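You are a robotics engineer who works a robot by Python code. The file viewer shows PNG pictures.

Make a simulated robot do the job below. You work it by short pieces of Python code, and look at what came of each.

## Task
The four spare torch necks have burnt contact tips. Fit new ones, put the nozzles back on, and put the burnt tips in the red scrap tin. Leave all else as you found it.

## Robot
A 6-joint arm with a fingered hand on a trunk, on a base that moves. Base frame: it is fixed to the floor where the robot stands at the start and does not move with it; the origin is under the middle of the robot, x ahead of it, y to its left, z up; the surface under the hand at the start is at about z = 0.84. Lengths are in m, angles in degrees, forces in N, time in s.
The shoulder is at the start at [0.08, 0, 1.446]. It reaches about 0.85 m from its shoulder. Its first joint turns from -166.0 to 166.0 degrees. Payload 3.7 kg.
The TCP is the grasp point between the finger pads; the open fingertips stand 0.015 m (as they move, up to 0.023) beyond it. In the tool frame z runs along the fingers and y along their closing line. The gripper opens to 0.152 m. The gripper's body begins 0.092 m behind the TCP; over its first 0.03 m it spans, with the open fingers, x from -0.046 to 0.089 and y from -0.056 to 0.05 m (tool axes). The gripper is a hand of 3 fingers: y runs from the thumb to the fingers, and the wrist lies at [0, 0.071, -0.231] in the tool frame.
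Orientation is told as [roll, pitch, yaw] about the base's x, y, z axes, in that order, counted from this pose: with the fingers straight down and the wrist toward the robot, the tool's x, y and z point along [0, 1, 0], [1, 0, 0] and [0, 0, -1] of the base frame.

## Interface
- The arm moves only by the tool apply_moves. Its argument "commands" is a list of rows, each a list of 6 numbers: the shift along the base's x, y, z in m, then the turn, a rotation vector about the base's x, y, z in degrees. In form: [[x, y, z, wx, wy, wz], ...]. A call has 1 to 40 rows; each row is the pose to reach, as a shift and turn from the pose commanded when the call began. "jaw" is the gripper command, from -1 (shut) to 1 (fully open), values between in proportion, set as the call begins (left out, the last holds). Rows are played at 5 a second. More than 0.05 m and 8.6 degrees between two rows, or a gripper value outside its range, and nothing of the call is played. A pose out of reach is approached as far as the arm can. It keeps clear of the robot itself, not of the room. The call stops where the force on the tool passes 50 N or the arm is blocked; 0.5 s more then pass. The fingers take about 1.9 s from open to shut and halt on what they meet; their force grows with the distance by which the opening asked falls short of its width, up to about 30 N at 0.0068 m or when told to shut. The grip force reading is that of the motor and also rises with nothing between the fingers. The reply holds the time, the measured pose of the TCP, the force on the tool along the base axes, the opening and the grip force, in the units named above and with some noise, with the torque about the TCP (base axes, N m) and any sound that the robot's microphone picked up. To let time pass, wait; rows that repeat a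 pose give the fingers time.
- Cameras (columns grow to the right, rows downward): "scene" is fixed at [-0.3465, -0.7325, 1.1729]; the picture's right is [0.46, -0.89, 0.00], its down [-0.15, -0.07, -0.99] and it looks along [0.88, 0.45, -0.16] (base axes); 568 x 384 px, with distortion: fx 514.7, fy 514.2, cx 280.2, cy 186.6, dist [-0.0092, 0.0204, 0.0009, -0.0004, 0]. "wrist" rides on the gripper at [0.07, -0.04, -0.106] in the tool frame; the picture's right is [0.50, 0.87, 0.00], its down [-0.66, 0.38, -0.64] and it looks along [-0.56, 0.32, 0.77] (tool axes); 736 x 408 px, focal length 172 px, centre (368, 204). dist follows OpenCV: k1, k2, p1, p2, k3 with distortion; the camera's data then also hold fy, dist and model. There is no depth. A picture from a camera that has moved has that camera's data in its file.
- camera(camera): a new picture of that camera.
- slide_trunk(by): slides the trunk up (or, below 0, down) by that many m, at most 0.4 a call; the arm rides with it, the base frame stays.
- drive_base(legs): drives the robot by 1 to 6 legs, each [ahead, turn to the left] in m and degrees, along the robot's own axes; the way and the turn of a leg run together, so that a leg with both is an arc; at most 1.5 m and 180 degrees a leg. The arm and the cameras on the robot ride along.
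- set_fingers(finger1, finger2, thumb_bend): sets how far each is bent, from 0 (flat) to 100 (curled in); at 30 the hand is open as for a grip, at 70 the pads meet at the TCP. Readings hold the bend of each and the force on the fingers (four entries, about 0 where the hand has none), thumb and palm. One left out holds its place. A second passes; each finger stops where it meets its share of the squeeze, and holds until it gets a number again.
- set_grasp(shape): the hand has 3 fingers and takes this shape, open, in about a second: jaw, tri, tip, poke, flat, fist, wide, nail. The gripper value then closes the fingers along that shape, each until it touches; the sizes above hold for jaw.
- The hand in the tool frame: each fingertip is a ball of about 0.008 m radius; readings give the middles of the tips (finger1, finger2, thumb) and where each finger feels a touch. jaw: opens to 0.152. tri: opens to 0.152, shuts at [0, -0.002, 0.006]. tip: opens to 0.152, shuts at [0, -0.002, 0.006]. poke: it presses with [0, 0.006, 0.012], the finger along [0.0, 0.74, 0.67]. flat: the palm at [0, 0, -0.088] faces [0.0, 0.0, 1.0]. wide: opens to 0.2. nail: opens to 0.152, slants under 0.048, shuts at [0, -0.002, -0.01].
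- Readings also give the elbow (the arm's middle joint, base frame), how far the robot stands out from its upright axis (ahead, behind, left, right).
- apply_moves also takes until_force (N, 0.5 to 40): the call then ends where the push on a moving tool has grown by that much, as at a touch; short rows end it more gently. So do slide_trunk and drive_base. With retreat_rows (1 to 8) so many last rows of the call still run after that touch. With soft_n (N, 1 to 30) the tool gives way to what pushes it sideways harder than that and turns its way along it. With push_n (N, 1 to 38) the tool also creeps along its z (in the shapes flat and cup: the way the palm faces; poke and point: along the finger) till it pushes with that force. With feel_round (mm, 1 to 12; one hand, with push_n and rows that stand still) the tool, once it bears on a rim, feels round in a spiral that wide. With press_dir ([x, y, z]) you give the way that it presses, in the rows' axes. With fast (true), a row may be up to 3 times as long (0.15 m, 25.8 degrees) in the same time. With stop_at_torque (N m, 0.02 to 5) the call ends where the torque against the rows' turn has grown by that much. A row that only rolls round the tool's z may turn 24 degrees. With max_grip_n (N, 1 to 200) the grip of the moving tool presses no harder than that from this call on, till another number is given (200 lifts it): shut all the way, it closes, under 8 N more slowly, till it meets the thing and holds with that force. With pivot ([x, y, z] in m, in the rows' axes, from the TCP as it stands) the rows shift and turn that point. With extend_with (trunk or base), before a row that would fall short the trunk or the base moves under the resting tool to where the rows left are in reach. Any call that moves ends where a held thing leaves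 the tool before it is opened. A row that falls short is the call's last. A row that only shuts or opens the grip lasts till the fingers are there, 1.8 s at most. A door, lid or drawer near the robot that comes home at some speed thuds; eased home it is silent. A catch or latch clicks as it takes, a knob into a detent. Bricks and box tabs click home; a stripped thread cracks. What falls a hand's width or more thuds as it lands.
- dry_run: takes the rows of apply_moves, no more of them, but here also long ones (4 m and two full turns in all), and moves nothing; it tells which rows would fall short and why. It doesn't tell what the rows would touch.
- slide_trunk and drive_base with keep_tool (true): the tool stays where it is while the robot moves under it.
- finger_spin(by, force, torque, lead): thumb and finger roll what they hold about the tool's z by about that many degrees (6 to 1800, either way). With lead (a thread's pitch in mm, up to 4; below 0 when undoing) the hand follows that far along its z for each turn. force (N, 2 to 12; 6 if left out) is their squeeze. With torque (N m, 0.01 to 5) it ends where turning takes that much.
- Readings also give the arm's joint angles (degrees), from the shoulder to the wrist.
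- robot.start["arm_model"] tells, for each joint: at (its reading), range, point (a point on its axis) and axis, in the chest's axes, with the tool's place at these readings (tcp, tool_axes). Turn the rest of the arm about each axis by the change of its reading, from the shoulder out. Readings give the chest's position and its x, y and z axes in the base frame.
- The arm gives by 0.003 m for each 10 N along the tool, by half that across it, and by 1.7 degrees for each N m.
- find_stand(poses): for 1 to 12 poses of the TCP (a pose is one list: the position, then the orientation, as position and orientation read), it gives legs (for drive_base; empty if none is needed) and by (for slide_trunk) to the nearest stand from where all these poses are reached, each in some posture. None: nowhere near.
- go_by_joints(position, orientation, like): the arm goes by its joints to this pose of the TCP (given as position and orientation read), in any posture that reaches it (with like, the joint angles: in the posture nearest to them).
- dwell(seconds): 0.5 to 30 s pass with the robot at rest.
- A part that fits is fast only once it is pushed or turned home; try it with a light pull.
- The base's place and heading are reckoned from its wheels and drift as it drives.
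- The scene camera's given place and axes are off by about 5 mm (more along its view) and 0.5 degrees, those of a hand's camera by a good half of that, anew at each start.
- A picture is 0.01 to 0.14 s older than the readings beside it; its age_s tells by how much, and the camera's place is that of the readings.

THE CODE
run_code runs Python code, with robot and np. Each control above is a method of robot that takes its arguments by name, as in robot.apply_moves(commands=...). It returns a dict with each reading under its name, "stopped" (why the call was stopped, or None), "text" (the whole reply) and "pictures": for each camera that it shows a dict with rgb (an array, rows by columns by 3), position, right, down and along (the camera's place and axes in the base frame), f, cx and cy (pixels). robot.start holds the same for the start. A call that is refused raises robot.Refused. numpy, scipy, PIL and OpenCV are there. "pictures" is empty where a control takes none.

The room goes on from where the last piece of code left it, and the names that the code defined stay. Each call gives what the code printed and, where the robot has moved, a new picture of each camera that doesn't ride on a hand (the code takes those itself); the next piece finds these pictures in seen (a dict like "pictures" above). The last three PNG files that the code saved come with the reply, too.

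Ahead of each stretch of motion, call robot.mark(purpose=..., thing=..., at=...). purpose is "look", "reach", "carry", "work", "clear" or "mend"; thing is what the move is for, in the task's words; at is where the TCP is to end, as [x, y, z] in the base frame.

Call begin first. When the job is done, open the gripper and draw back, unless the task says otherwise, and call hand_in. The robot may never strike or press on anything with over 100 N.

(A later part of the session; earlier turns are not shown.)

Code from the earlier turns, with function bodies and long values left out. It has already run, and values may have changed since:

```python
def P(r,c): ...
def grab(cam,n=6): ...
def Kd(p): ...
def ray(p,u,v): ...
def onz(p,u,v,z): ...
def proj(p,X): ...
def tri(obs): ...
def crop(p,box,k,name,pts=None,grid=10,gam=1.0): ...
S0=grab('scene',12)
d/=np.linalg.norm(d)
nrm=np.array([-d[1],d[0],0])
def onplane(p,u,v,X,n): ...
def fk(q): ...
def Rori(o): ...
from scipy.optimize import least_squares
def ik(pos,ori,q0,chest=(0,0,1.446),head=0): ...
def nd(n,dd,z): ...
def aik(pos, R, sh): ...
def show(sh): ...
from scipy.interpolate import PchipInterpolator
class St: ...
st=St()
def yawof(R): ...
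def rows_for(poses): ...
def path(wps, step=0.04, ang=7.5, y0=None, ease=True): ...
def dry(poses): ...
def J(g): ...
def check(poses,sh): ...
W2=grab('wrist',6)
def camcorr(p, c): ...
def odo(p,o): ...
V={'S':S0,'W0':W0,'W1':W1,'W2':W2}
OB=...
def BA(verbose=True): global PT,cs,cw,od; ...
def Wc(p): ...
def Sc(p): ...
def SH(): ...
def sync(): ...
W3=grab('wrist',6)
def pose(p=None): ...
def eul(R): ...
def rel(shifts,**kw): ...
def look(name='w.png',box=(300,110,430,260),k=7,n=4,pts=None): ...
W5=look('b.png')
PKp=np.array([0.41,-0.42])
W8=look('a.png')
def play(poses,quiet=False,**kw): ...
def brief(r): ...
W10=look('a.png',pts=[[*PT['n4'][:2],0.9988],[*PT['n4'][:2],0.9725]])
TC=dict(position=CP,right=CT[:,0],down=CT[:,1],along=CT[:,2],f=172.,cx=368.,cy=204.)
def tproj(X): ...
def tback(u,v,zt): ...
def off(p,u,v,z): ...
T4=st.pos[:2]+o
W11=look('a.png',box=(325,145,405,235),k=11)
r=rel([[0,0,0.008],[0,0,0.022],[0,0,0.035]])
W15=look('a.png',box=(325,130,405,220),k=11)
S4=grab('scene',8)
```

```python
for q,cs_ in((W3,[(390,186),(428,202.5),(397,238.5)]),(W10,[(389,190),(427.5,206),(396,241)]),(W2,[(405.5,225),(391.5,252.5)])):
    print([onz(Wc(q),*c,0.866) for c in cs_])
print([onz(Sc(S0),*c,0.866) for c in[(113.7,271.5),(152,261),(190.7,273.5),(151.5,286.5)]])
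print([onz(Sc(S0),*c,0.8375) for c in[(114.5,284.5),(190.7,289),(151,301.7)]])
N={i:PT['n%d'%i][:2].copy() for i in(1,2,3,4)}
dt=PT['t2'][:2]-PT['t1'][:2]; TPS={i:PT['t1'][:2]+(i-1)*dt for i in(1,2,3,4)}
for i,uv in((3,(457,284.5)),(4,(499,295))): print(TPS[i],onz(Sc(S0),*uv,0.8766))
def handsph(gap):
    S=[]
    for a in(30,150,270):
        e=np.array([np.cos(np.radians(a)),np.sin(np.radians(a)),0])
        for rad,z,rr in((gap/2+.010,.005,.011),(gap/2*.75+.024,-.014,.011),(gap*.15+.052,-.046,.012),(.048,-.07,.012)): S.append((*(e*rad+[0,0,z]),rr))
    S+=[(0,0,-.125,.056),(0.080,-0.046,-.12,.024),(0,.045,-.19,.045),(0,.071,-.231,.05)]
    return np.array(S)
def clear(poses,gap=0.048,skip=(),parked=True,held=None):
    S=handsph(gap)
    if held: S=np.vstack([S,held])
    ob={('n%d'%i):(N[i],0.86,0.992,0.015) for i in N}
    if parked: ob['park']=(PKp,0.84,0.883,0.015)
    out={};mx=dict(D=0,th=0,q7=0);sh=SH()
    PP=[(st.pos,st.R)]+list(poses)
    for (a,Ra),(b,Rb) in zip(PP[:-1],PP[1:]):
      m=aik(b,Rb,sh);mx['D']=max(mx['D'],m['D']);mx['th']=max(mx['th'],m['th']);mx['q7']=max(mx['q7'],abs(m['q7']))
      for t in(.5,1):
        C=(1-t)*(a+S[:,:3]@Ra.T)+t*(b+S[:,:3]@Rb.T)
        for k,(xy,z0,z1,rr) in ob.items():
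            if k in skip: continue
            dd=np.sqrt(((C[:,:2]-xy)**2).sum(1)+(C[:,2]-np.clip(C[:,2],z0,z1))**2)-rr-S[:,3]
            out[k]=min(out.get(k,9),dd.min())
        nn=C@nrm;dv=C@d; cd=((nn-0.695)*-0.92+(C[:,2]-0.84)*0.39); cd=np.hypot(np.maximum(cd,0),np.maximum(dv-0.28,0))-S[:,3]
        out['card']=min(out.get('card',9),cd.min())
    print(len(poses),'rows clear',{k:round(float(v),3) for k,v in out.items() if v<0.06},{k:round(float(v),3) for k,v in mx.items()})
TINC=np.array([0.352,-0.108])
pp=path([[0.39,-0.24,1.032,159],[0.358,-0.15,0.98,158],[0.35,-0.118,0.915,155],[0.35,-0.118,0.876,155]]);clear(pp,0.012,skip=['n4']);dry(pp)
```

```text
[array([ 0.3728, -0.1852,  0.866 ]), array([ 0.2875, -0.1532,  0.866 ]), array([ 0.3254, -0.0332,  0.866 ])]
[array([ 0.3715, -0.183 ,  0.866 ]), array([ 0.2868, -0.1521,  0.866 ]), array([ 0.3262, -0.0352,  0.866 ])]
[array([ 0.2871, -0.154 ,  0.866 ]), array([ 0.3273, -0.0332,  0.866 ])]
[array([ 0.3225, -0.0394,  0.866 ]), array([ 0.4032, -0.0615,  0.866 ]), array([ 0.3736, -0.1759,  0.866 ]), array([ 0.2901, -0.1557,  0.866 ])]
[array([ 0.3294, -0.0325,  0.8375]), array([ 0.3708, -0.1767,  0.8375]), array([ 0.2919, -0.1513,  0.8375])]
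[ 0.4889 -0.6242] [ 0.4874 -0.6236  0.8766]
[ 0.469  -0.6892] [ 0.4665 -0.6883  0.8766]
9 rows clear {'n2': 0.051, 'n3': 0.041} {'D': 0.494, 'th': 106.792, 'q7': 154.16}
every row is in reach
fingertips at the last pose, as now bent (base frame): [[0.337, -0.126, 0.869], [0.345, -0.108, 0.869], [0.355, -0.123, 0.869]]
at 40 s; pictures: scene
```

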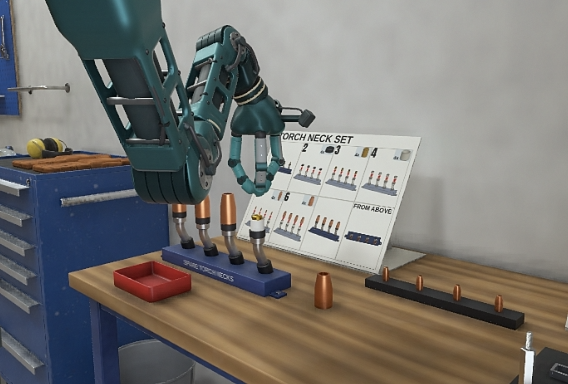

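```python
import re
def cmdpose():
    ft=np.array(st.last['fingertips']).mean(0); out=[]
    for k in range(5):
        s=k*0.0002-0.0004
        t=robot.dry_run(commands=[[s,s,s,0,0,0]])['text']; A=np.array(eval(t[t.index('[['):t.index(']]')+2])); out.append(A.mean(0)-s-st.R@ft)
    return np.mean(out,0)
c=cmdpose();print(c,st.pos); st.pos=c
TINC=np.array([0.348,-0.107])
def tinspot(k): return TINC+d[:2]*[0.027,0.009,-0.009,-0.027][k]
q=tinspot(0)
robot.mark(purpose='carry',thing='burnt contact tip of neck 4',at=[*q,0.874])
pp=path([[0.385,-0.245,1.03,159],[q[0]+0.006,q[1]-0.03,0.98,158],[*q,0.915,155],[*q,0.874,155]]);clear(pp,0.012,skip=['n4'])
r=play(pp)
W16=look('a.png',box=(260,80,470,290),k=5)
```

```text
[ 0.4289 -0.2842  1.0327] [ 0.4327 -0.283   1.0345]
8 rows clear {'n3': 0.043} {'D': 0.48, 'th': 107.039, 'q7': 154.307}
stopped: None | time=41.9 position=[0.3422, -0.1314, 0.8751] orientation=[0.2, 0.3, 155.3] contact_force=[-1.0, -0.4, 0.3] ft_torque=[-0.01, -0.01, -0.01] finger_gap=0.0102 finger_force=11.8 mid [0.2 0.8 4.9] ff [10.2, 10.0, 0.0, 0.1, 8.9] chestz 1.3761
cam-pose [ 0.3425 -0.1332  0.8749] [  0.0269   0.154  155.3618] cmd [ 0.3404 -0.1329  0.874 ]
at 42 s; pictures: scene, a.png
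```

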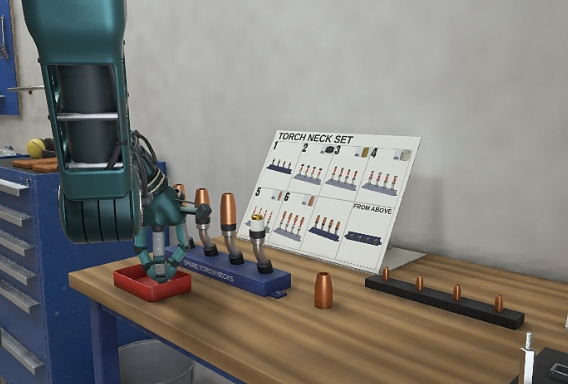

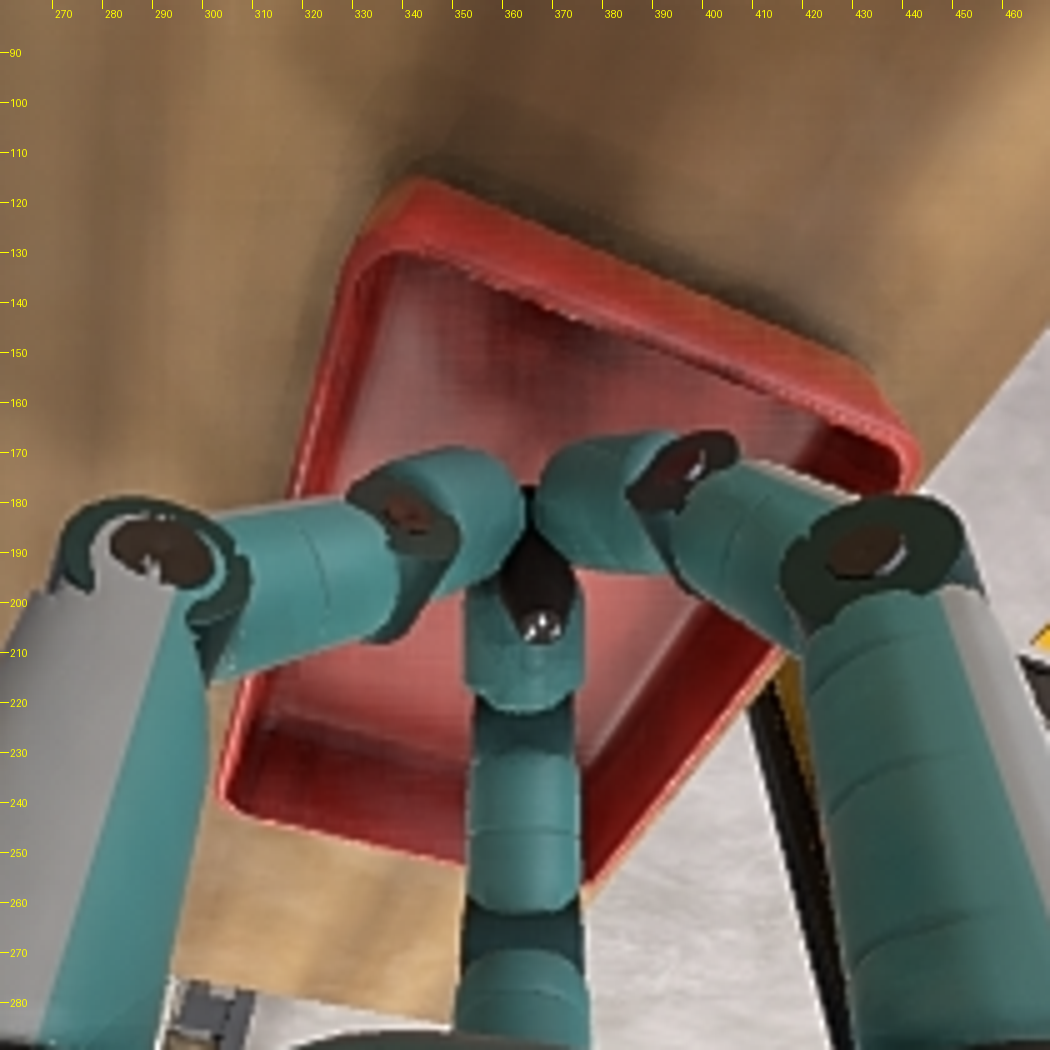

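```python
TG=0.032
robot.mark(purpose='clear',thing='burnt contact tip of neck 4',at=[*st.pos[:2],0.92])
r=play([(st.pos,st.R)],jaw=J(TG))
W17=look('b.png',box=(260,80,470,290),k=4,n=2)
robot.mark(purpose='reach',thing='new contact tip',at=[*TPS[1],0.871])
pp=path([[st.pos[0],st.pos[1]-0.005,0.915,155],[0.345,-0.25,0.97,152],[0.40,-0.385,0.96,146],[0.505,-0.478,0.928,141],[*TPS[1],0.90,140]],step=0.045);clear(pp,TG);dry(pp)
```

```text
stopped: None | time=43.2 position=[0.3422, -0.1316, 0.8756] orientation=[0.1, 0.3, 155.3] contact_force=[-0.2, 0.3, -0.4] mean force=[0.01, 0.08, -0.31] ft_torque=[0.0, 0.01, 0.0] finger_gap=0.032 finger_force=0.0 mid [ 0.4 -0.2  6.1] ff [0.1, 0.1, 0.0, 0.1, 0.0] chestz 1.3761
cam-pose [ 0.3424 -0.1334  0.8753] [ -0.0286   0.1776 155.3806] cmd [ 0.3404 -0.1329  0.874 ]
13 rows clear {'n3': 0.035, 'n4': 0.014, 'park': 0.04, 'card': 0.059} {'D': 0.563, 'th': 102.546, 'q7': 152.464}
every row is in reach
fingertips at the last pose, as now bent (base frame): [[0.506, -0.503, 0.894], [0.533, -0.471, 0.894], [0.547, -0.51, 0.894]]
at 43 s; pictures: scene, b.png
```

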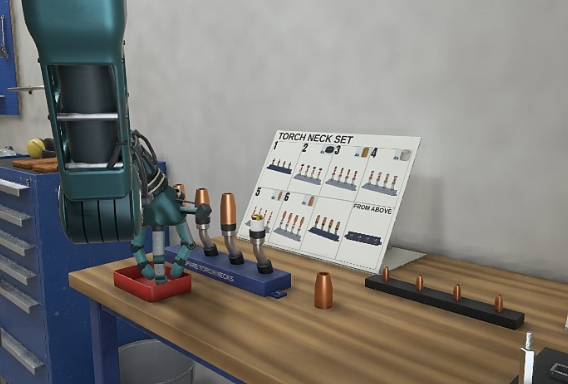

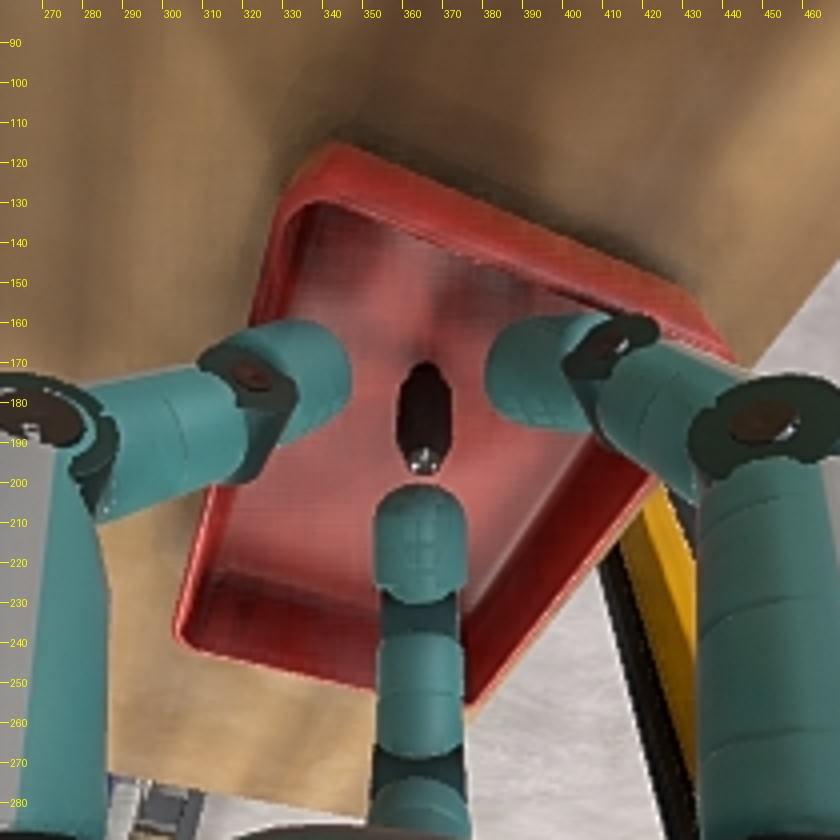

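```python
def torack(i,yaw):
    x,y=st.pos[:2]
    return path([[x,y,0.905,155],[x-0.002,min(y-0.04,-0.17),0.965,154],[0.345,-0.27,1.0,151],[0.395,-0.39,0.985,146],[TPS[i][0]-0.022,TPS[i][1]+0.02,0.932,yaw+1],[*TPS[i],0.90,yaw]],step=0.045)
pp=torack(1,140);clear(pp,TG)
r=play(pp)
W18=look('a.png',box=(325,130,405,220),k=11,pts=[[*TPS[1],0.8766],[*TPS[1],0.851]])
```

```text
13 rows clear {'n3': 0.04, 'n4': 0.031, 'park': 0.057, 'card': 0.059} {'D': 0.563, 'th': 107.672, 'q7': 154.231}
stopped: None | time=46.6 position=[0.5261, -0.4959, 0.8986] orientation=[0.0, -0.2, 140.0] contact_force=[0.6, 0.4, 0.0] ft_torque=[0.01, 0.03, -0.01] finger_gap=0.032 finger_force=0.1 mid [ 0.1 -0.3  6.1] ff [0.0, 0.0, 0.1, 0.0, 0.0] chestz 1.3761
cam-pose [ 0.5274 -0.496   0.9001] [ -0.0714  -0.2807 140.1915] cmd [ 0.5289 -0.4941  0.9   ]
at 47 s; pictures: scene, a.png
```

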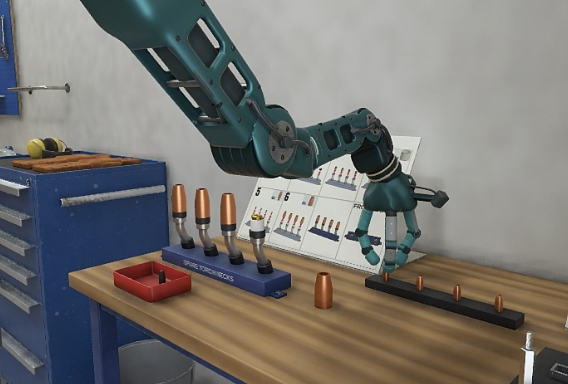

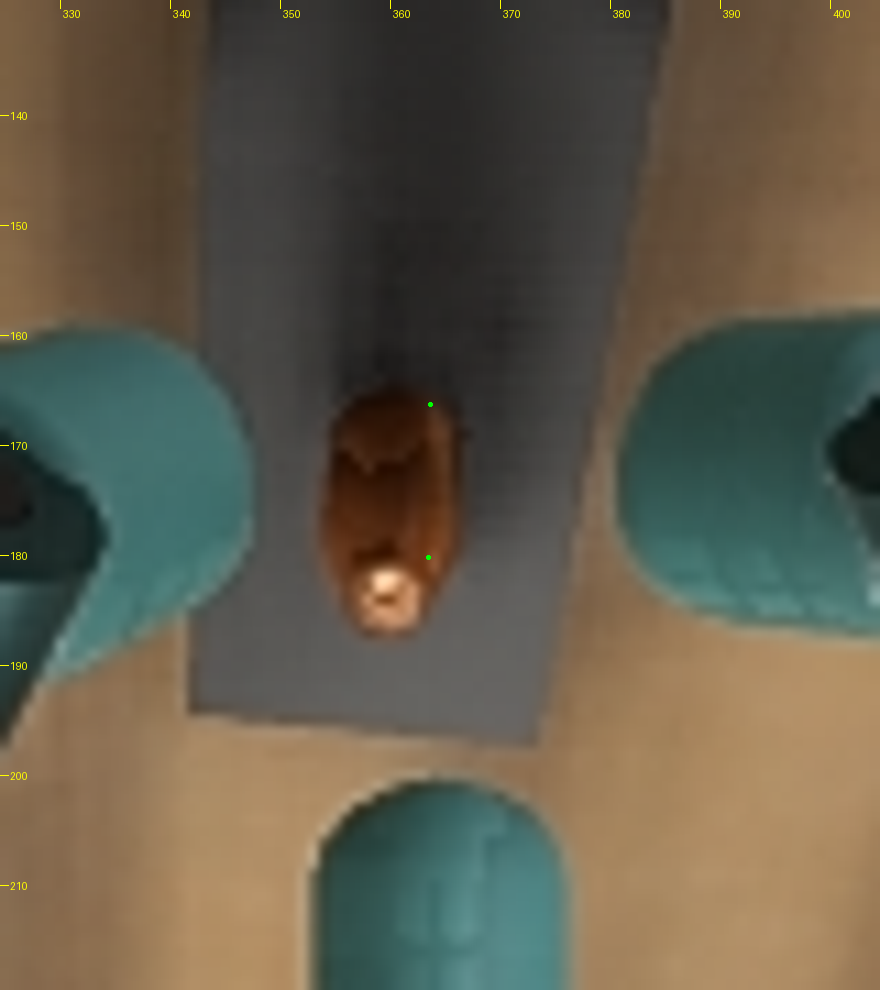

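```python
crop(W18,(300,0,430,210),5,'a.png')
S5=grab('scene',8); ft=np.array(r['fingertips']); P_,R_=pose(W18); Pm=(P_+r['position'])/2
crop(S5,(355,230,430,300),13,'b.png',pts=proj(Sc(S0),np.vstack([Pm+ft@R_.T,Pm])))
```

```text
at 47 s; pictures: a.png, b.png
```

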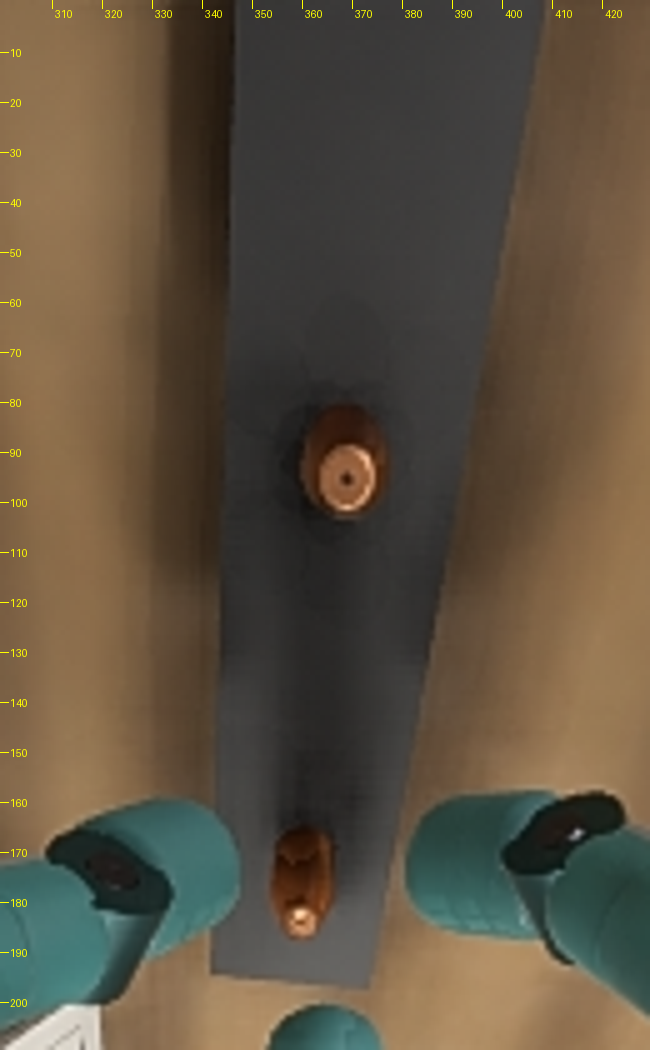

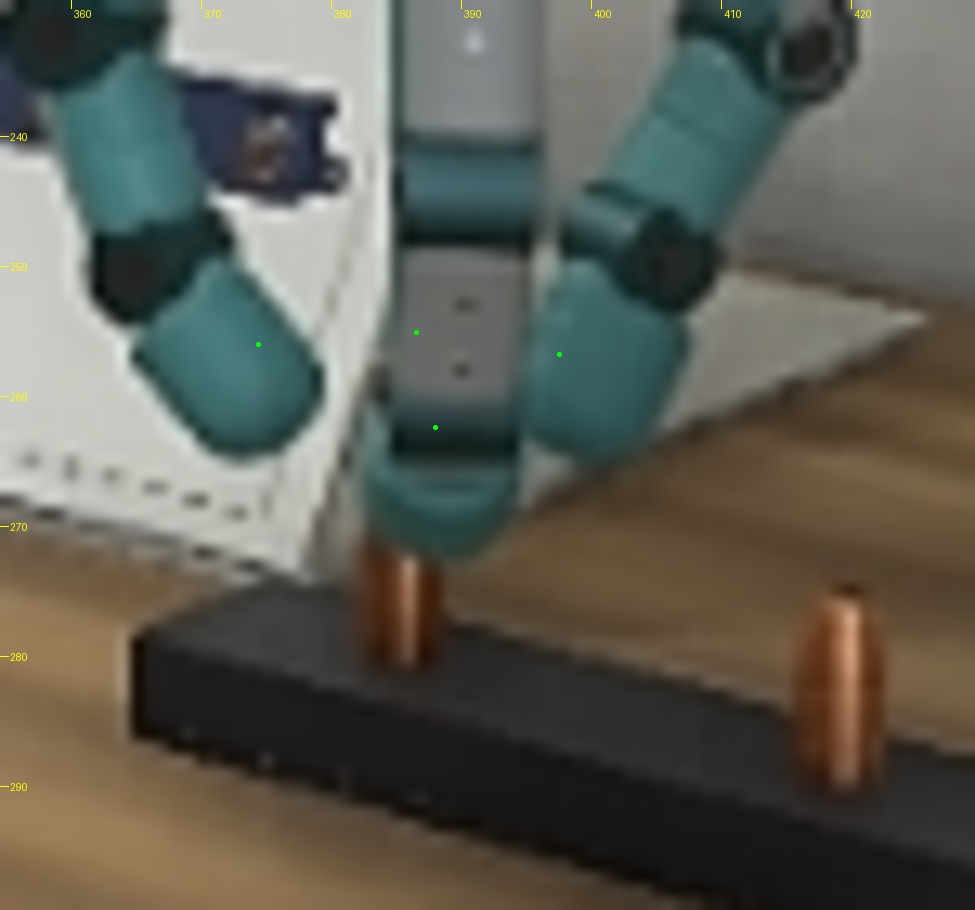

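```python
V.update(W5=W5,W10=W10,W11=W11,W15=W15,W18=W18,W8=W8)
OB['t1']['W18']=(359.6,184);OB['t2']['W18']=(368.9,95.3);OB['rt']['W18']=(373.5,197.3);OB['rf']=dict(W2=(244.5,102),W18=(341.7,194.5))
OB['n4']['W5']=(363.6,224);OB['n3'].update(W10=(334.3,237.2),W8=(338.6,223.7));OB['n2']['W8']=(322.5,256.8);OB['bNRt']['W5']=(395.5,121.5)
OB['h4']=dict(W15=(366.9,162.7),S=(256.3,215.3),W11=(364.8,185))
OB['ot4']=dict(W10=(361.3,179.3),W11=(364.3,204),S=(256.4,201.3))
# finger2 and thumb visual centres in the scene camera: (pose, tip in tool, pixel, before drive?)
FO=[((np.array([0.4698,-0.0195,1.0700]),Rori([-.2,.2,149.8])),[-0.0308,0.0177,0.0057],(135.8,157.3),1),
((np.array([0.4698,-0.0195,1.0700]),Rori([-.2,.2,149.8])),[-0.0002,-0.0357,0.0058],(169.3,157.0),1),
((np.array([0.3599,-0.4204,1.0704]),Rori([-.1,.15,144.2])),[-0.0308,0.0177,0.0057],(289.2,175.2),0),
((np.array([0.3599,-0.4204,1.0704]),Rori([-.1,.15,144.2])),[-0.0002,-0.0357,0.0058],(333.5,174.3),0),
((np.array([0.4297,-0.286,1.0323]),Rori([-.1,.1,157.1])),[-0.0102,0.0057,0.0052],(249.3,187.3),0),
((np.array([0.5268,-0.496,0.8994]),Rori([0,-.2,140.1])),ft[1],(373.3,259.2),0),
((np.array([0.5268,-0.496,0.8994]),Rori([0,-.2,140.1])),ft[2],(400.7,259.4),0)]
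def BA2():
    global cw,cs,od,PT,VC
    names=list(OB); wn=[k for k in V if k!='S']; I={n:i for i,n in enumerate(names)}
    X0=np.array([tri([(V[k],*uv) for k,uv in OB[n].items()])[0] for n in names]); o=17+6*len(wn)
    def views(x):
        out={'S':odo(camcorr(V['S'],x[6:12]),x[12:15])}
        for j,k in enumerate(wn):
            q=camcorr(camcorr(V[k],x[17+6*j:23+6*j]),x[:6]); out[k]=odo(q,x[12:15]) if k in('W0','W1') else q
        return out
    def fo(x,vs):
        out=[]
        for (P_,R_),t,uv,pre in FO:
            t=np.array(t,float);e=np.array([t[0],t[1],0]);e/=np.linalg.norm(e)
            X=P_+R_@(t+e*x[15]+[0,0,x[16]]); out.append(proj(camcorr(V['S'],x[6:12]) if pre else vs['S'],X)-uv)
        return np.array(out)
    def f(x):
        vs=views(x);X=x[o:].reshape(-1,3);res=[]
        for k in vs:
            ii=[n for n in names if k in OB[n]]
            res+=list(((proj(vs[k],X[[I[n] for n in ii]])-np.array([OB[n][k] for n in ii]).squeeze())/0.45).ravel())
        res+=list(x[:3]/0.007)+list(x[3:6]/0.003)+list(x[6:9]/0.009)+list(x[9:12]/[.005,.005,.01])+list(x[12:15]/[.01,.01,.02])+list(x[15:17]/0.004)
        res+=list((x[17:o].reshape(-1,6)/[.002,.002,.002,.001,.001,.001]).ravel())
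        res+=list(fo(x,vs).ravel()/0.7)
        for grp in(['n1','n2','n3','n4'],['bNLt','bFLt','bNRt'],['bNLb','bNRb','rb','tc'],['t1','t2'],['rt','rf']):
            z=X[[I[g] for g in grp],2];res+=list((z-z.mean())/0.0003)
        Nn=X[[I[g] for g in['n1','n2','n3','n4']]];res+=list((np.diff(Nn,2,axis=0)[:,:2]/0.0003).ravel())
        res+=list((X[I['h4'],:2]-X[I['n4'],:2])/0.0002)+list((X[I['ot4'],:2]-X[I['n4'],:2])/0.0004)
        res+=list((proj(camcorr(TC,x[:6]),np.array([0,0.0004,0.9738-X[I['n4'],2]]))-(363.6,224))/0.6)
        return np.array(res)
    s=least_squares(f,np.r_[np.zeros(o),X0.ravel()],x_scale=0.003,loss='soft_l1',max_nfev=40);x=s.x
    cw,cs,od=x[:6],x[6:12],x[12:15];PT=dict(zip(names,x[o:].reshape(-1,3)));VC=vs=views(x)
    print('cw',cw,'cs',cs,'od',od,'fing',x[15:17],'cost',s.cost);print(fo(x,vs).round(1).tolist())
    for n in names: print(n,PT[n],{k:np.round(proj(vs[k],PT[n])-uv,1).tolist() for k,uv in OB[n].items()})
    print({k:np.round(x[20+6*j:23+6*j]*1000,1).tolist() for j,k in enumerate(wn)})
BA2()
print(tproj([[0,0.0004,-0.0303],[0,0,0.06],[0,0,0.02],[0,0,0]]))
```

```text
cw [-0.0015  0.0044  0.0018  0.0024  0.001  -0.0005] cs [ 0.0024  0.002   0.0068  0.001  -0.0009  0.0012] od [-0.0083  0.0001  0.0043] fing [0.0043 0.0029] cost 17.98602952855964
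[[0.1, 0.4], [0.0, 0.3], [0.1, -0.7], [0.1, 0.3], [0.2, -0.0], [-0.2, -0.8], [-0.2, 0.1]]
bNLt [ 0.4874 -0.0116  0.8643] {'S': [-0.1, -0.1], 'W0': [-0.3, 0.0], 'W1': [-1.0, 0.1]}
bNLb [ 0.4874 -0.0111  0.8385] {'S': [-0.0, 0.4], 'W0': [0.0, 0.0]}
bFLt [ 0.5522 -0.0303  0.8644] {'W0': [-0.0, 0.0], 'W1': [0.3, 0.0], 'W2': [-0.5, -0.3], 'W3': [-0.2, 0.2]}
bNRt [ 0.3958 -0.3148  0.8645] {'S': [-0.3, 0.3], 'W2': [0.1, 0.2], 'W3': [-0.4, 0.1], 'W5': [0.1, -0.5]}
bNRb [ 0.3953 -0.3151  0.8385] {'S': [-0.1, 0.2], 'W2': [-0.2, -0.1]}
boltL [ 0.5117 -0.0042  0.8461] {'W0': [0.1, 0.1], 'W1': [0.2, -0.0]}
boltR [ 0.4124 -0.3338  0.8431] {'S': [-0.1, -0.0], 'W2': [-0.0, -0.1]}
n1 [ 0.497  -0.055   1.0053] {'S': [-0.0, 0.1], 'W1': [-0.1, 0.0], 'W3': [0.2, -0.1]}
n2 [ 0.474  -0.1312  1.0053] {'S': [-0.0, 0.1], 'W2': [0.1, -0.0], 'W3': [0.0, -0.1], 'W8': [-0.1, 0.2]}
n3 [ 0.451  -0.2074  1.0053] {'S': [0.0, 0.1], 'W2': [0.0, 0.1], 'W3': [-0.0, -0.1], 'W10': [-0.0, 0.2], 'W8': [0.0, -0.2]}
n4 [ 0.4281 -0.2836  1.0051] {'S': [-0.0, -0.0], 'W2': [-0.2, -0.2], 'W3': [0.2, 0.1], 'W5': [-0.0, 0.2]}
t1 [ 0.5319 -0.4919  0.8781] {'S': [0.3, 0.1], 'W2': [-0.1, 0.0], 'W18': [0.1, 0.1]}
t2 [ 0.5126 -0.5571  0.8782] {'S': [0.4, -0.0], 'W2': [0.2, 0.1], 'W18': [-0.0, 0.0]}
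rb [ 0.5236 -0.4559  0.8385] {'S': [-0.1, 0.0], 'W2': [-0.0, -0.0]}
rt [ 0.5242 -0.4556  0.8532] {'S': [0.0, -0.2], 'W2': [0.2, -0.0], 'W18': [-0.1, -0.0]}
cL [ 0.7136 -0.0596  0.8379] {'S': [-0.1, -0.2], 'W0': [0.3, -0.1], 'W1': [0.2, -0.4]}
cR [ 0.5901 -0.4605  0.8427] {'S': [-0.3, 0.0], 'W2': [-0.1, -0.2]}
tc [0.3367 0.1018 0.8384] {'S': [0.1, -0.7], 'W2': [0.2, 0.1], 'W3': [0.2, 0.1]}
rf [ 0.5582 -0.466   0.8532] {'W2': [-0.1, 0.3], 'W18': [0.1, -0.2]}
h4 [ 0.4281 -0.2836  0.9746] {'W15': [-0.1, 0.1], 'S': [0.2, -0.2], 'W11': [0.0, -0.2]}
ot4 [ 0.4282 -0.2836  0.9998] {'W10': [0.1, -0.1], 'W11': [-0.0, 0.1], 'S': [-0.0, -0.0]}
{'W0': [-0.0, 0.4, -0.4], 'W1': [0.1, -0.3, 0.2], 'W2': [-1.2, 0.0, 0.6], 'W3': [0.6, 0.7, 1.2], 'W5': [0.1, 0.1, -2.1], 'W10': [0.2, 0.2, -0.2], 'W11': [0.0, -0.8, -0.1], 'W15': [-0.3, 0.4, 0.1], 'W18': [0.2, -0.3, 0.1], 'W8': [-0.3, -0.3, -0.2]}
[[363.7357 222.8348]
 [364.6453 159.7123]
 [364.1676 180.3709]
 [363.8466 194.2524]]
at 47 s; pictures: none, as the robot has not moved
```

```python
TB=np.zeros(3)
N={i:PT['n%d'%i][:2].copy() for i in(1,2,3,4)}
dt=PT['t2'][:2]-PT['t1'][:2]; TPS={i:PT['t1'][:2]+(i-1)*dt for i in(1,2,3,4)}
ZT=0.8781;ZH=0.9746
o=off(W18,359.6,184,ZT);print(o)
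q=st.pos[:2]+o
r=play([(np.array([*(st.pos[:2]+0.8*o),0.892]),st.R),(np.array([*q,0.88]),st.R),(np.array([*q,0.8727]),st.R)])
def axisdots(zs): return tproj([[0,0.0004,z] for z in zs])
def look2(name='a.png',zs=(),box=(330,150,400,225),k=13,n=6):
    p=grab('wrist',n); P_,R_=pose(p); zt=(P_[2]+st.last['position'][2])/2
    crop(p,box,k,name,pts=axisdots([zt-z for z in zs]) if len(zs) else None,grid=5,gam=0.8); print('cam-pose',P_,eul(R_),'cmd',st.pos); return p
W19=look2(zs=[ZT,0.8532])
```

```text
[0.0049 0.0039]
stopped: None | time=47.6 position=[0.5325, -0.4876, 0.8715] orientation=[0.0, -0.2, 140.0] contact_force=[0.3, 0.3, 0.6] ft_torque=[0.02, 0.03, 0.0] finger_gap=0.032 finger_force=0.1 mid [ 0.1 -0.3  6.1] ff [0.0, 0.0, 0.1, 0.1, 0.0] chestz 1.3759
cam-pose [ 0.5332 -0.4897  0.8727] [  0.0016  -0.2311 140.1408] cmd [ 0.5338 -0.4902  0.8727]
at 48 s; pictures: scene, a.png
```

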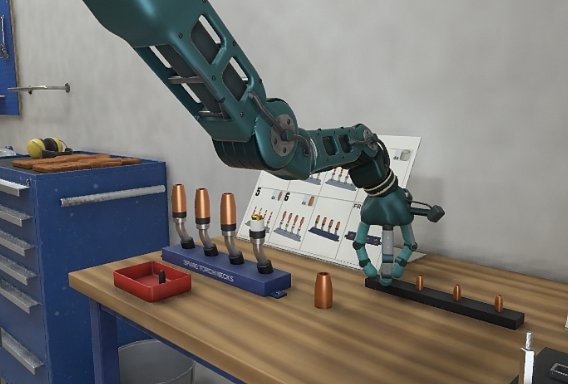

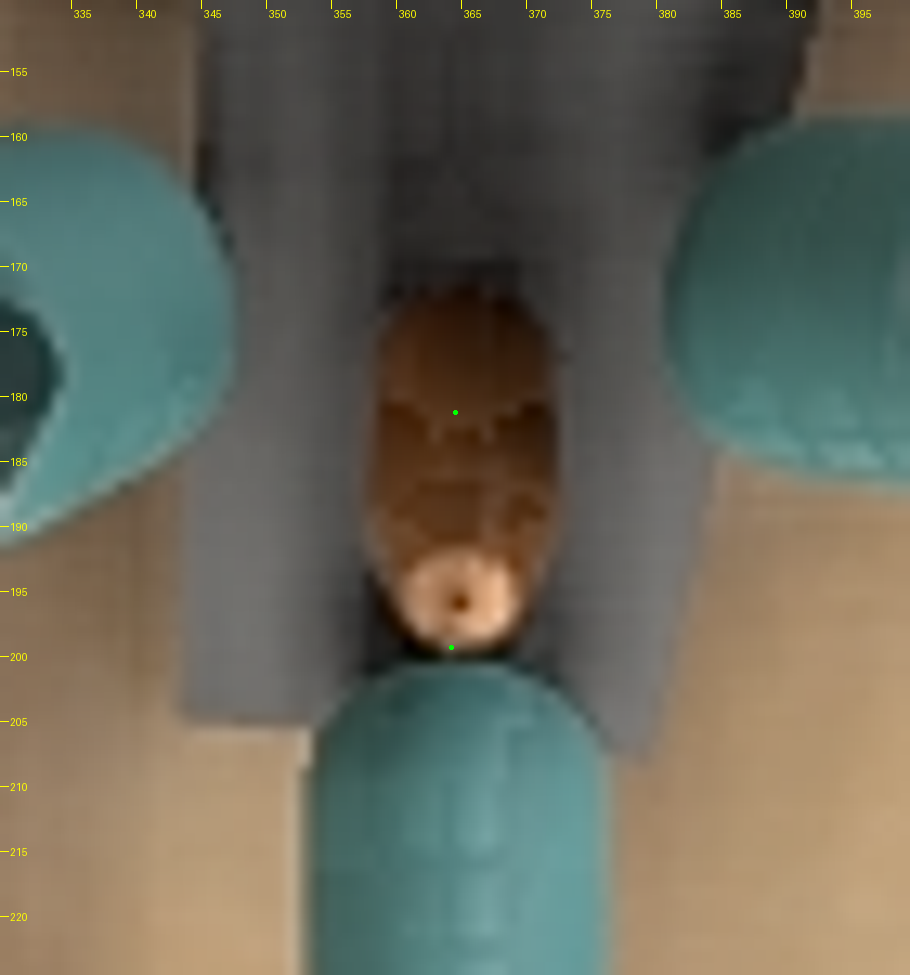

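```python
def blob(p,uv,rad=6,dark=False):
    u,v=int(round(uv[0])),int(round(uv[1])); a=p['rgb'][v-rad:v+rad+1,u-rad:u+rad+1]; g=a[...,1]+a[...,2]*.5
    th=(np.percentile(g,85)+np.percentile(g,15))/2; m=(g>th).astype(np.uint8)
    from scipy import ndimage as ni
    m=ni.binary_fill_holes(m); L,n=ni.label(m); k=np.argmax([(L==i).sum() for i in range(1,n+1)])+1
    yy,xx=np.nonzero(L==k); return np.array([xx.mean()+u-rad,yy.mean()+v-rad]),len(xx)
u2=proj(Wc(W19),[*TPS[2],ZT]);print(u2); b2=blob(W19,u2,12);print(b2)
crop(W19,(345,70,400,130),10,'b.png',pts=b2[0],grid=5)
o1=off(W19,364.8,195.6,ZT); o2=off(W19,*b2[0],ZT)-dt; print(o1,o2)
```

```text
[379.522   86.5166]
(array([380.4673,  86.0553]), 199)
[-0.0014 -0.0029] [-0.0018 -0.0023]
at 48 s; pictures: b.png
```

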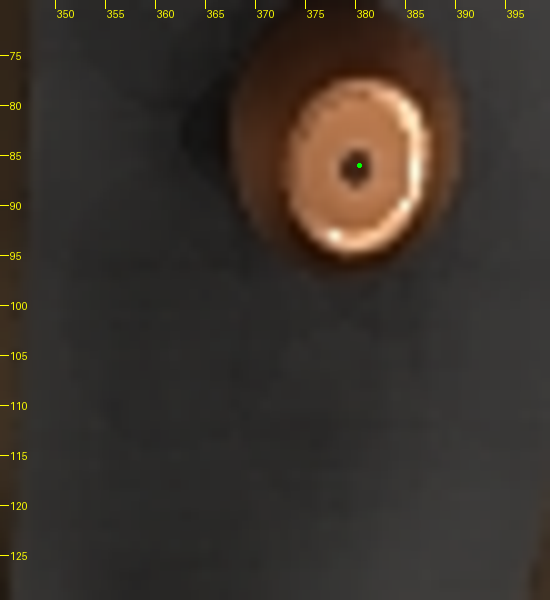

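```python
r=rel([[-0.001,-0.0018,0]])
W20=look2(zs=[ZT,0.8532]); b1=blob(W20,(364.5,197),5);b2=blob(W20,(380,90),13);print(b1,b2,off(W20,*b1[0],ZT),off(W20,b2[0][0]-.3,b2[0][1]+.2,ZT)-dt)
```

```text
stopped: None | time=48.1 position=[0.532, -0.4919, 0.8722] orientation=[0.0, -0.2, 140.0] contact_force=[-0.1, -0.4, 0.8] ft_torque=[-0.02, -0.04, 0.03] finger_gap=0.032 finger_force=0.1 mid [ 0.1 -0.3  6.1] ff [0.1, 0.1, 0.0, 0.0, 0.0] chestz 1.3759
cam-pose [ 0.5334 -0.4925  0.8727] [ -0.1314  -0.1654 140.2049] cmd [ 0.5328 -0.492   0.8727]
(array([364.9074, 199.0926]), 54) (array([379.3262,  93.1551]), 187) [-0.0008  0.0005] [-0.0007  0.0005]
at 48 s; pictures: scene, a.png
```

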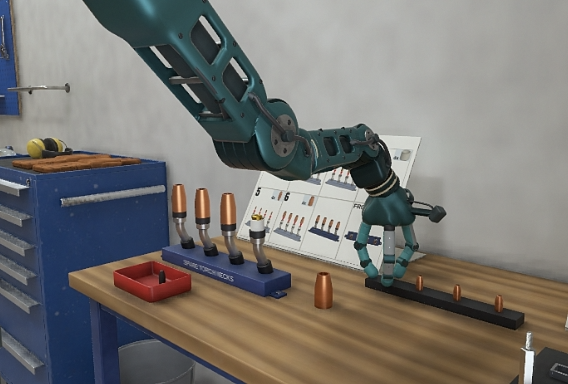

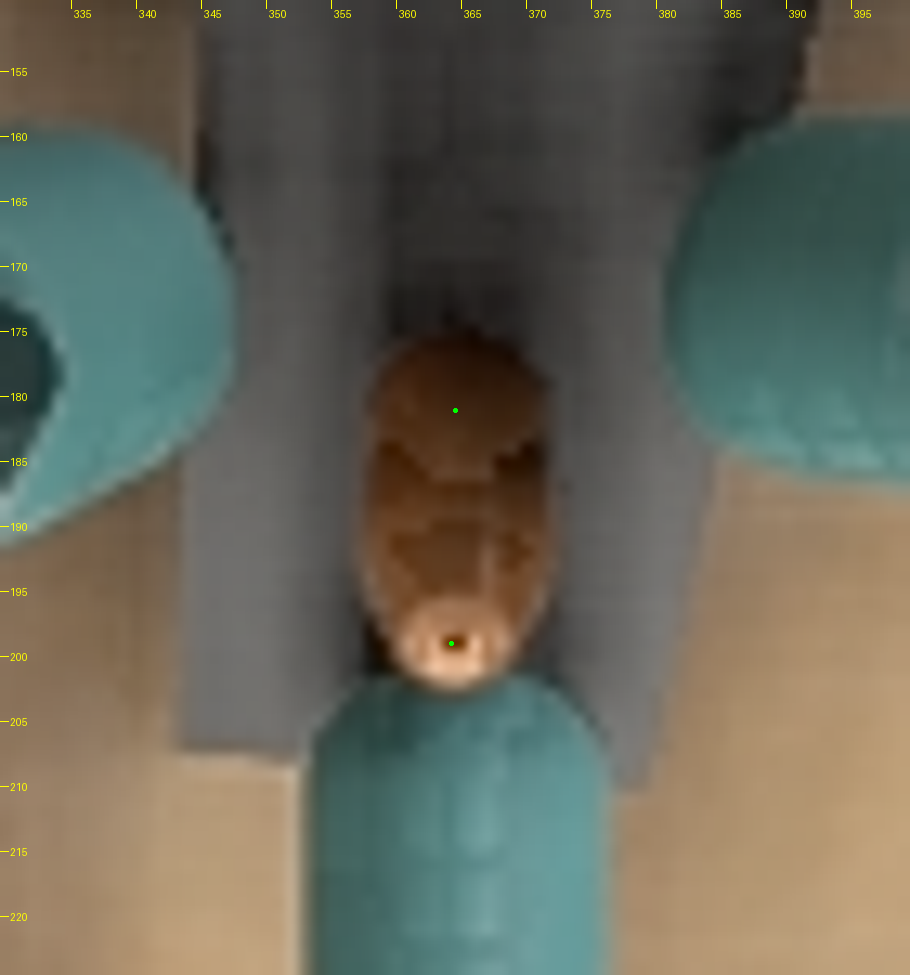

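```python
r=rel([[0,0,0]],jaw=-1,max_grip_n=7)
W21=look2(zs=[ZT,0.8532]);print(r['fingertips'],r.get('touch'))
```

```text
stopped: None | time=49.6 position=[0.532, -0.4919, 0.872] orientation=[0.0, -0.2, 140.0] contact_force=[0.2, -0.5, 0.6] mean force=[-0.27, -0.34, 0.78] ft_torque=[0.01, -0.01, -0.01] finger_gap=0.0076 finger_force=4.8 mid [-0.3 -0.1  6.1] ff [6.8, 5.1, 0.0, 0.0, 5.9] chestz 1.3759
cam-pose [ 0.5334 -0.4926  0.8724] [ -0.0909  -0.1812 140.2154] cmd [ 0.5328 -0.492   0.8727]
[[0.0103, 0.0061, 0.0061], [-0.011, 0.0058, 0.0056], [-0.0003, -0.0121, 0.0067]] [[0.0059, 0.0036, 0.0066], [-0.0058, 0.0027, 0.0058], [0.0006, -0.0059, 0.0055]]
at 50 s; pictures: scene, a.png
```

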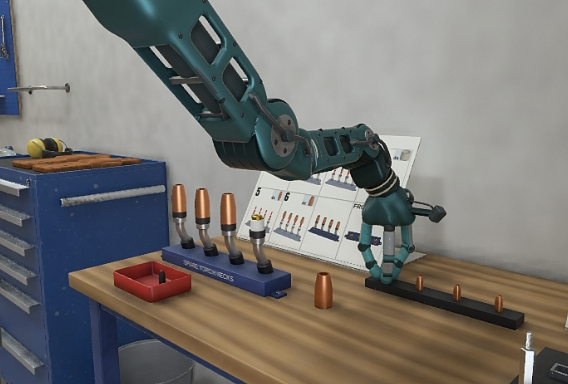

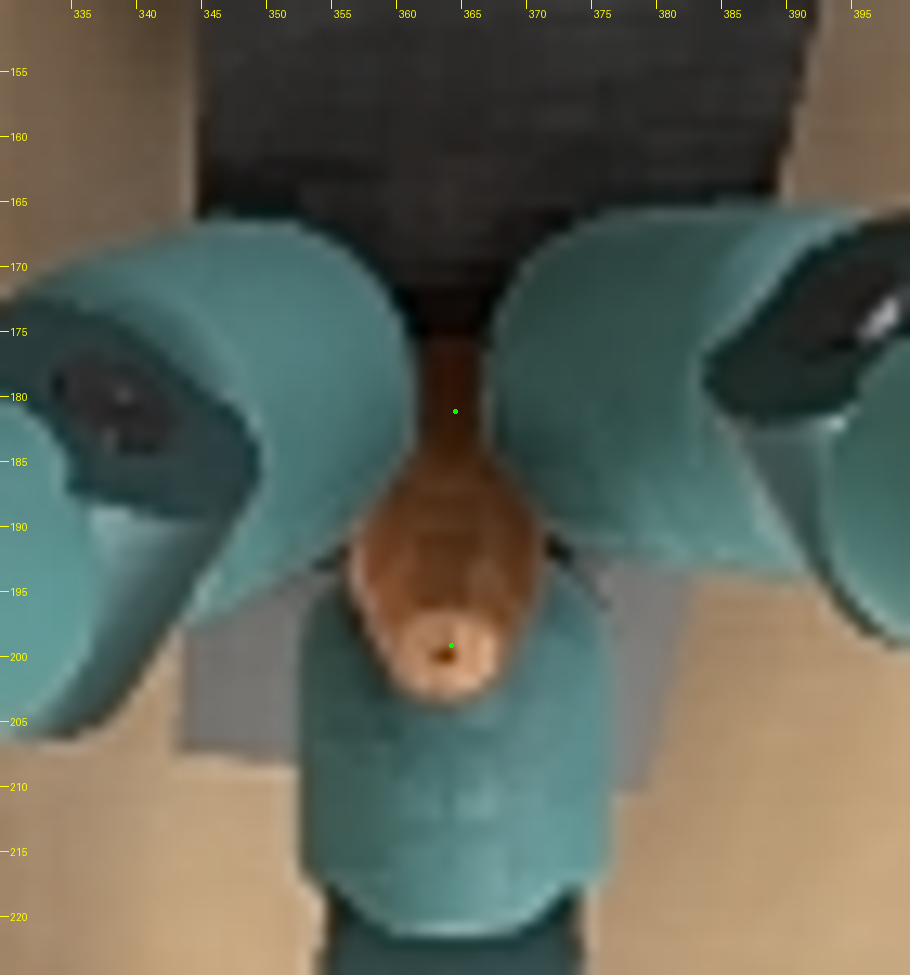

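```python
def path(wps,step=0.04,ang=7.5,y0=None,head=(.5,),tail=(.6,.3,.1)):
    y0=yawof(st.R) if y0 is None else y0
    A=np.array([[*st.pos,y0]]+[list(w) for w in wps],float)
    L=lambda B:np.maximum(np.linalg.norm(np.diff(B[:,:3],axis=0),axis=1)/step,np.abs(np.diff(B[:,3]))/ang)
    t=np.r_[0,np.cumsum(L(A)+1e-6)]; f=PchipInterpolator(t,A); tt=np.linspace(0,t[-1],400); c=np.r_[0,np.cumsum(L(f(tt)))]
    n=max(0,int(np.ceil(c[-1]-sum(head)-sum(tail)))); w=np.r_[head,np.ones(n),tail]
    Q=f(np.interp(np.cumsum(w)/w.sum()*c[-1],c,tt)); Q[-1]=A[-1]
    return [(q[:3],Rori([0,0,q[3]])) for q in Q]
YN={4:157,3:165,2:172,1:177}
robot.mark(purpose='carry',thing='new contact tip',at=[*N[4],0.994])
x,y=st.pos[:2]
pp=path([[x,y,0.89,140],[x-0.012,y+0.02,0.95,142],[0.47,-0.38,1.035,150],[N[4][0]+.004,N[4][1]-.012,1.045,156],[*N[4],1.028,157]],head=(.15,.35,.7));clear(pp,0.012,held=[(0,0,0.022,0.006)])
r=play(pp,max_grip_n=12)
W22=look2(zs=[ZH],box=(330,135,400,210));print(r['fingertips'],r.get('touch'))
S6=grab('scene',8); crop(S6,(225,165,290,245),14,'b.png')
```

```text
13 rows clear {'n3': 0.046, 'n4': -0.007, 'card': 0.049} {'D': 0.576, 'th': 103.737, 'q7': 156.958}
stopped: None | time=52.7 position=[0.4278, -0.281, 1.028] orientation=[-0.1, -0.2, 157.1] contact_force=[0.5, 1.3, 0.5] ft_torque=[0.0, 0.0, -0.01] finger_gap=0.0077 finger_force=11.7 mid [0.  0.3 5.8] ff [10.6, 11.1, 0.0, 0.0, 11.4] chestz 1.3759
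cam-pose [ 0.4289 -0.2831  1.0288] [ -0.0049  -0.1777 157.3047] cmd [ 0.4281 -0.2836  1.028 ]
[[0.0103, 0.0061, 0.0061], [-0.0103, 0.0057, 0.0048], [0.0, -0.0109, 0.0065]] [[0.0044, 0.003, 0.0057], [-0.0057, 0.0033, 0.0054], [-0.0006, -0.0063, 0.0055]]
at 53 s; pictures: scene, a.png, b.png
```

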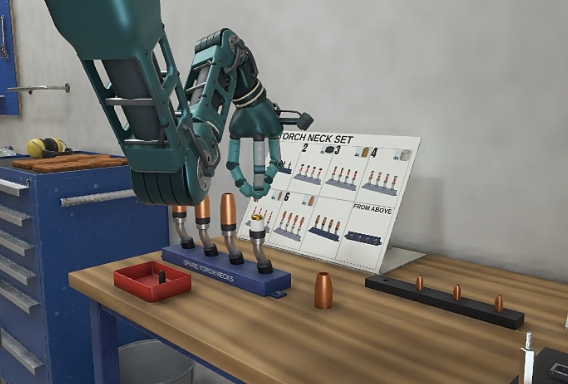

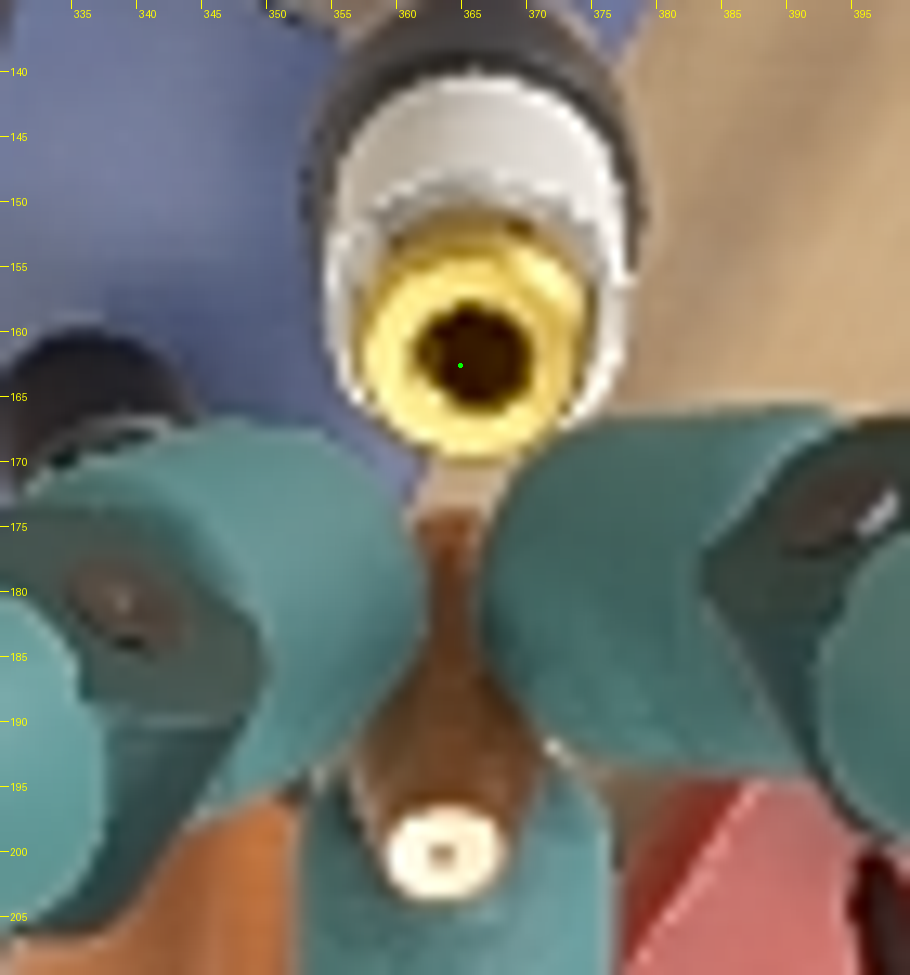

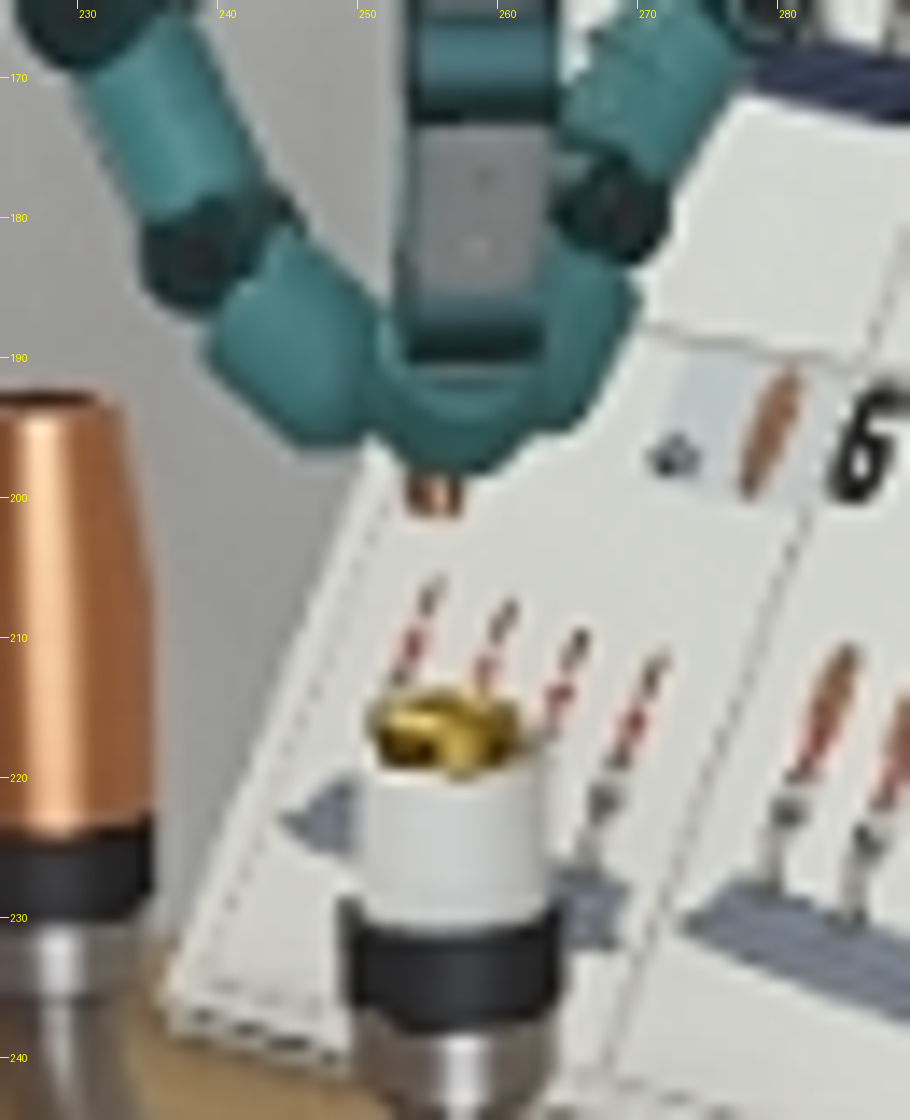

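```python
from scipy import ndimage as ni
def hole(p,uv,rad=7):
    u,v=int(round(uv[0])),int(round(uv[1])); a=p['rgb'][v-rad:v+rad+1,u-rad:u+rad+1,0]
    g=ni.zoom(a,5,order=1,grid_mode=True,mode='nearest'); m=g<(np.percentile(g,8)+np.percentile(g,85))/2
    L,n=ni.label(m); k=L[g.shape[0]//2,g.shape[1]//2]; yy,xx=np.nonzero(L==k)
    return np.array([(xx.mean()+.5)/5-.5+u-rad,(yy.mean()+.5)/5-.5+v-rad]),2*np.sqrt(len(xx)/25/np.pi)
h=hole(W22,(366,162));print(h,off(W22,*h[0],ZH))
zt=1.0284-1.0008
print('shank rim expected',tproj([np.array([0,0,zt])+0.0037*np.array([np.cos(a),np.sin(a),0]) for a in np.radians([-30,60,240])]))
print(np.round(S6['rgb'][198:204,250:262,2]).astype(int)); print(np.round(S6['rgb'][215:219,248:265,2]).astype(int))
print('axis in scene',proj(Sc(S0),[[*N[4],z] for z in(1.002,ZH)]))
print(np.round(W22['rgb'][171:179,359:370,2]).astype(int))
```

```text
(array([366.1126, 161.9788]), np.float64(8.678989080908687)) [-0.0015 -0.0008]
shank rim expected [[364.2158 172.1768]
 [368.3888 175.8077]
 [360.1564 175.8252]]
[[155 205 216 166  74  60  67  66  66  58 121 201]
 [180 207 208 170  60  76 117  53 150 208 216 214]
 [195 207 195 177  50  60 138  46 180 213 208 205]
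 [206 205 179 197 114  81 120  82 194 206 205 205]
 [208 195 199 208 207 193 189 189 207 205 204 203]
 [206 180 203 203 204 204 205 204 204 203 203 203]]
[[201 201 205 144 100 108  66  27  30  35  74  96  76  96 183 198 115]
 [200 202 205 106  86 127 126 131  82  46  33  29  37  50 152 164 128]
 [199 202 204 110  15  31  42  57  63  74  58  33  22  45 108 120 125]
 [199 201 200 189  22  17  12   0  46  90  68  34   0  36  80 118 178]]
axis in scene [[256.3164 200.1115]
 [256.5287 215.1683]]
[[137 141 129 104 127 106 102 103 111 120  74]
 [134 132 106 135 124 111 108 108 120 124  55]
 [124 119  97 129 114 114 115 117 129  76  53]
 [118 109 125  98  70  51  50  63 106  46  58]
 [116 104 103  39  33  28  20  55  60  48  64]
 [117 104  86  46  35  28  32  69  42  56  66]
 [117 111  94  59  32  12  31  50  41  60  68]
 [112 108  94  69  27  14  34  51  46  63  73]]
at 53 s; pictures: none, as the robot has not moved
```

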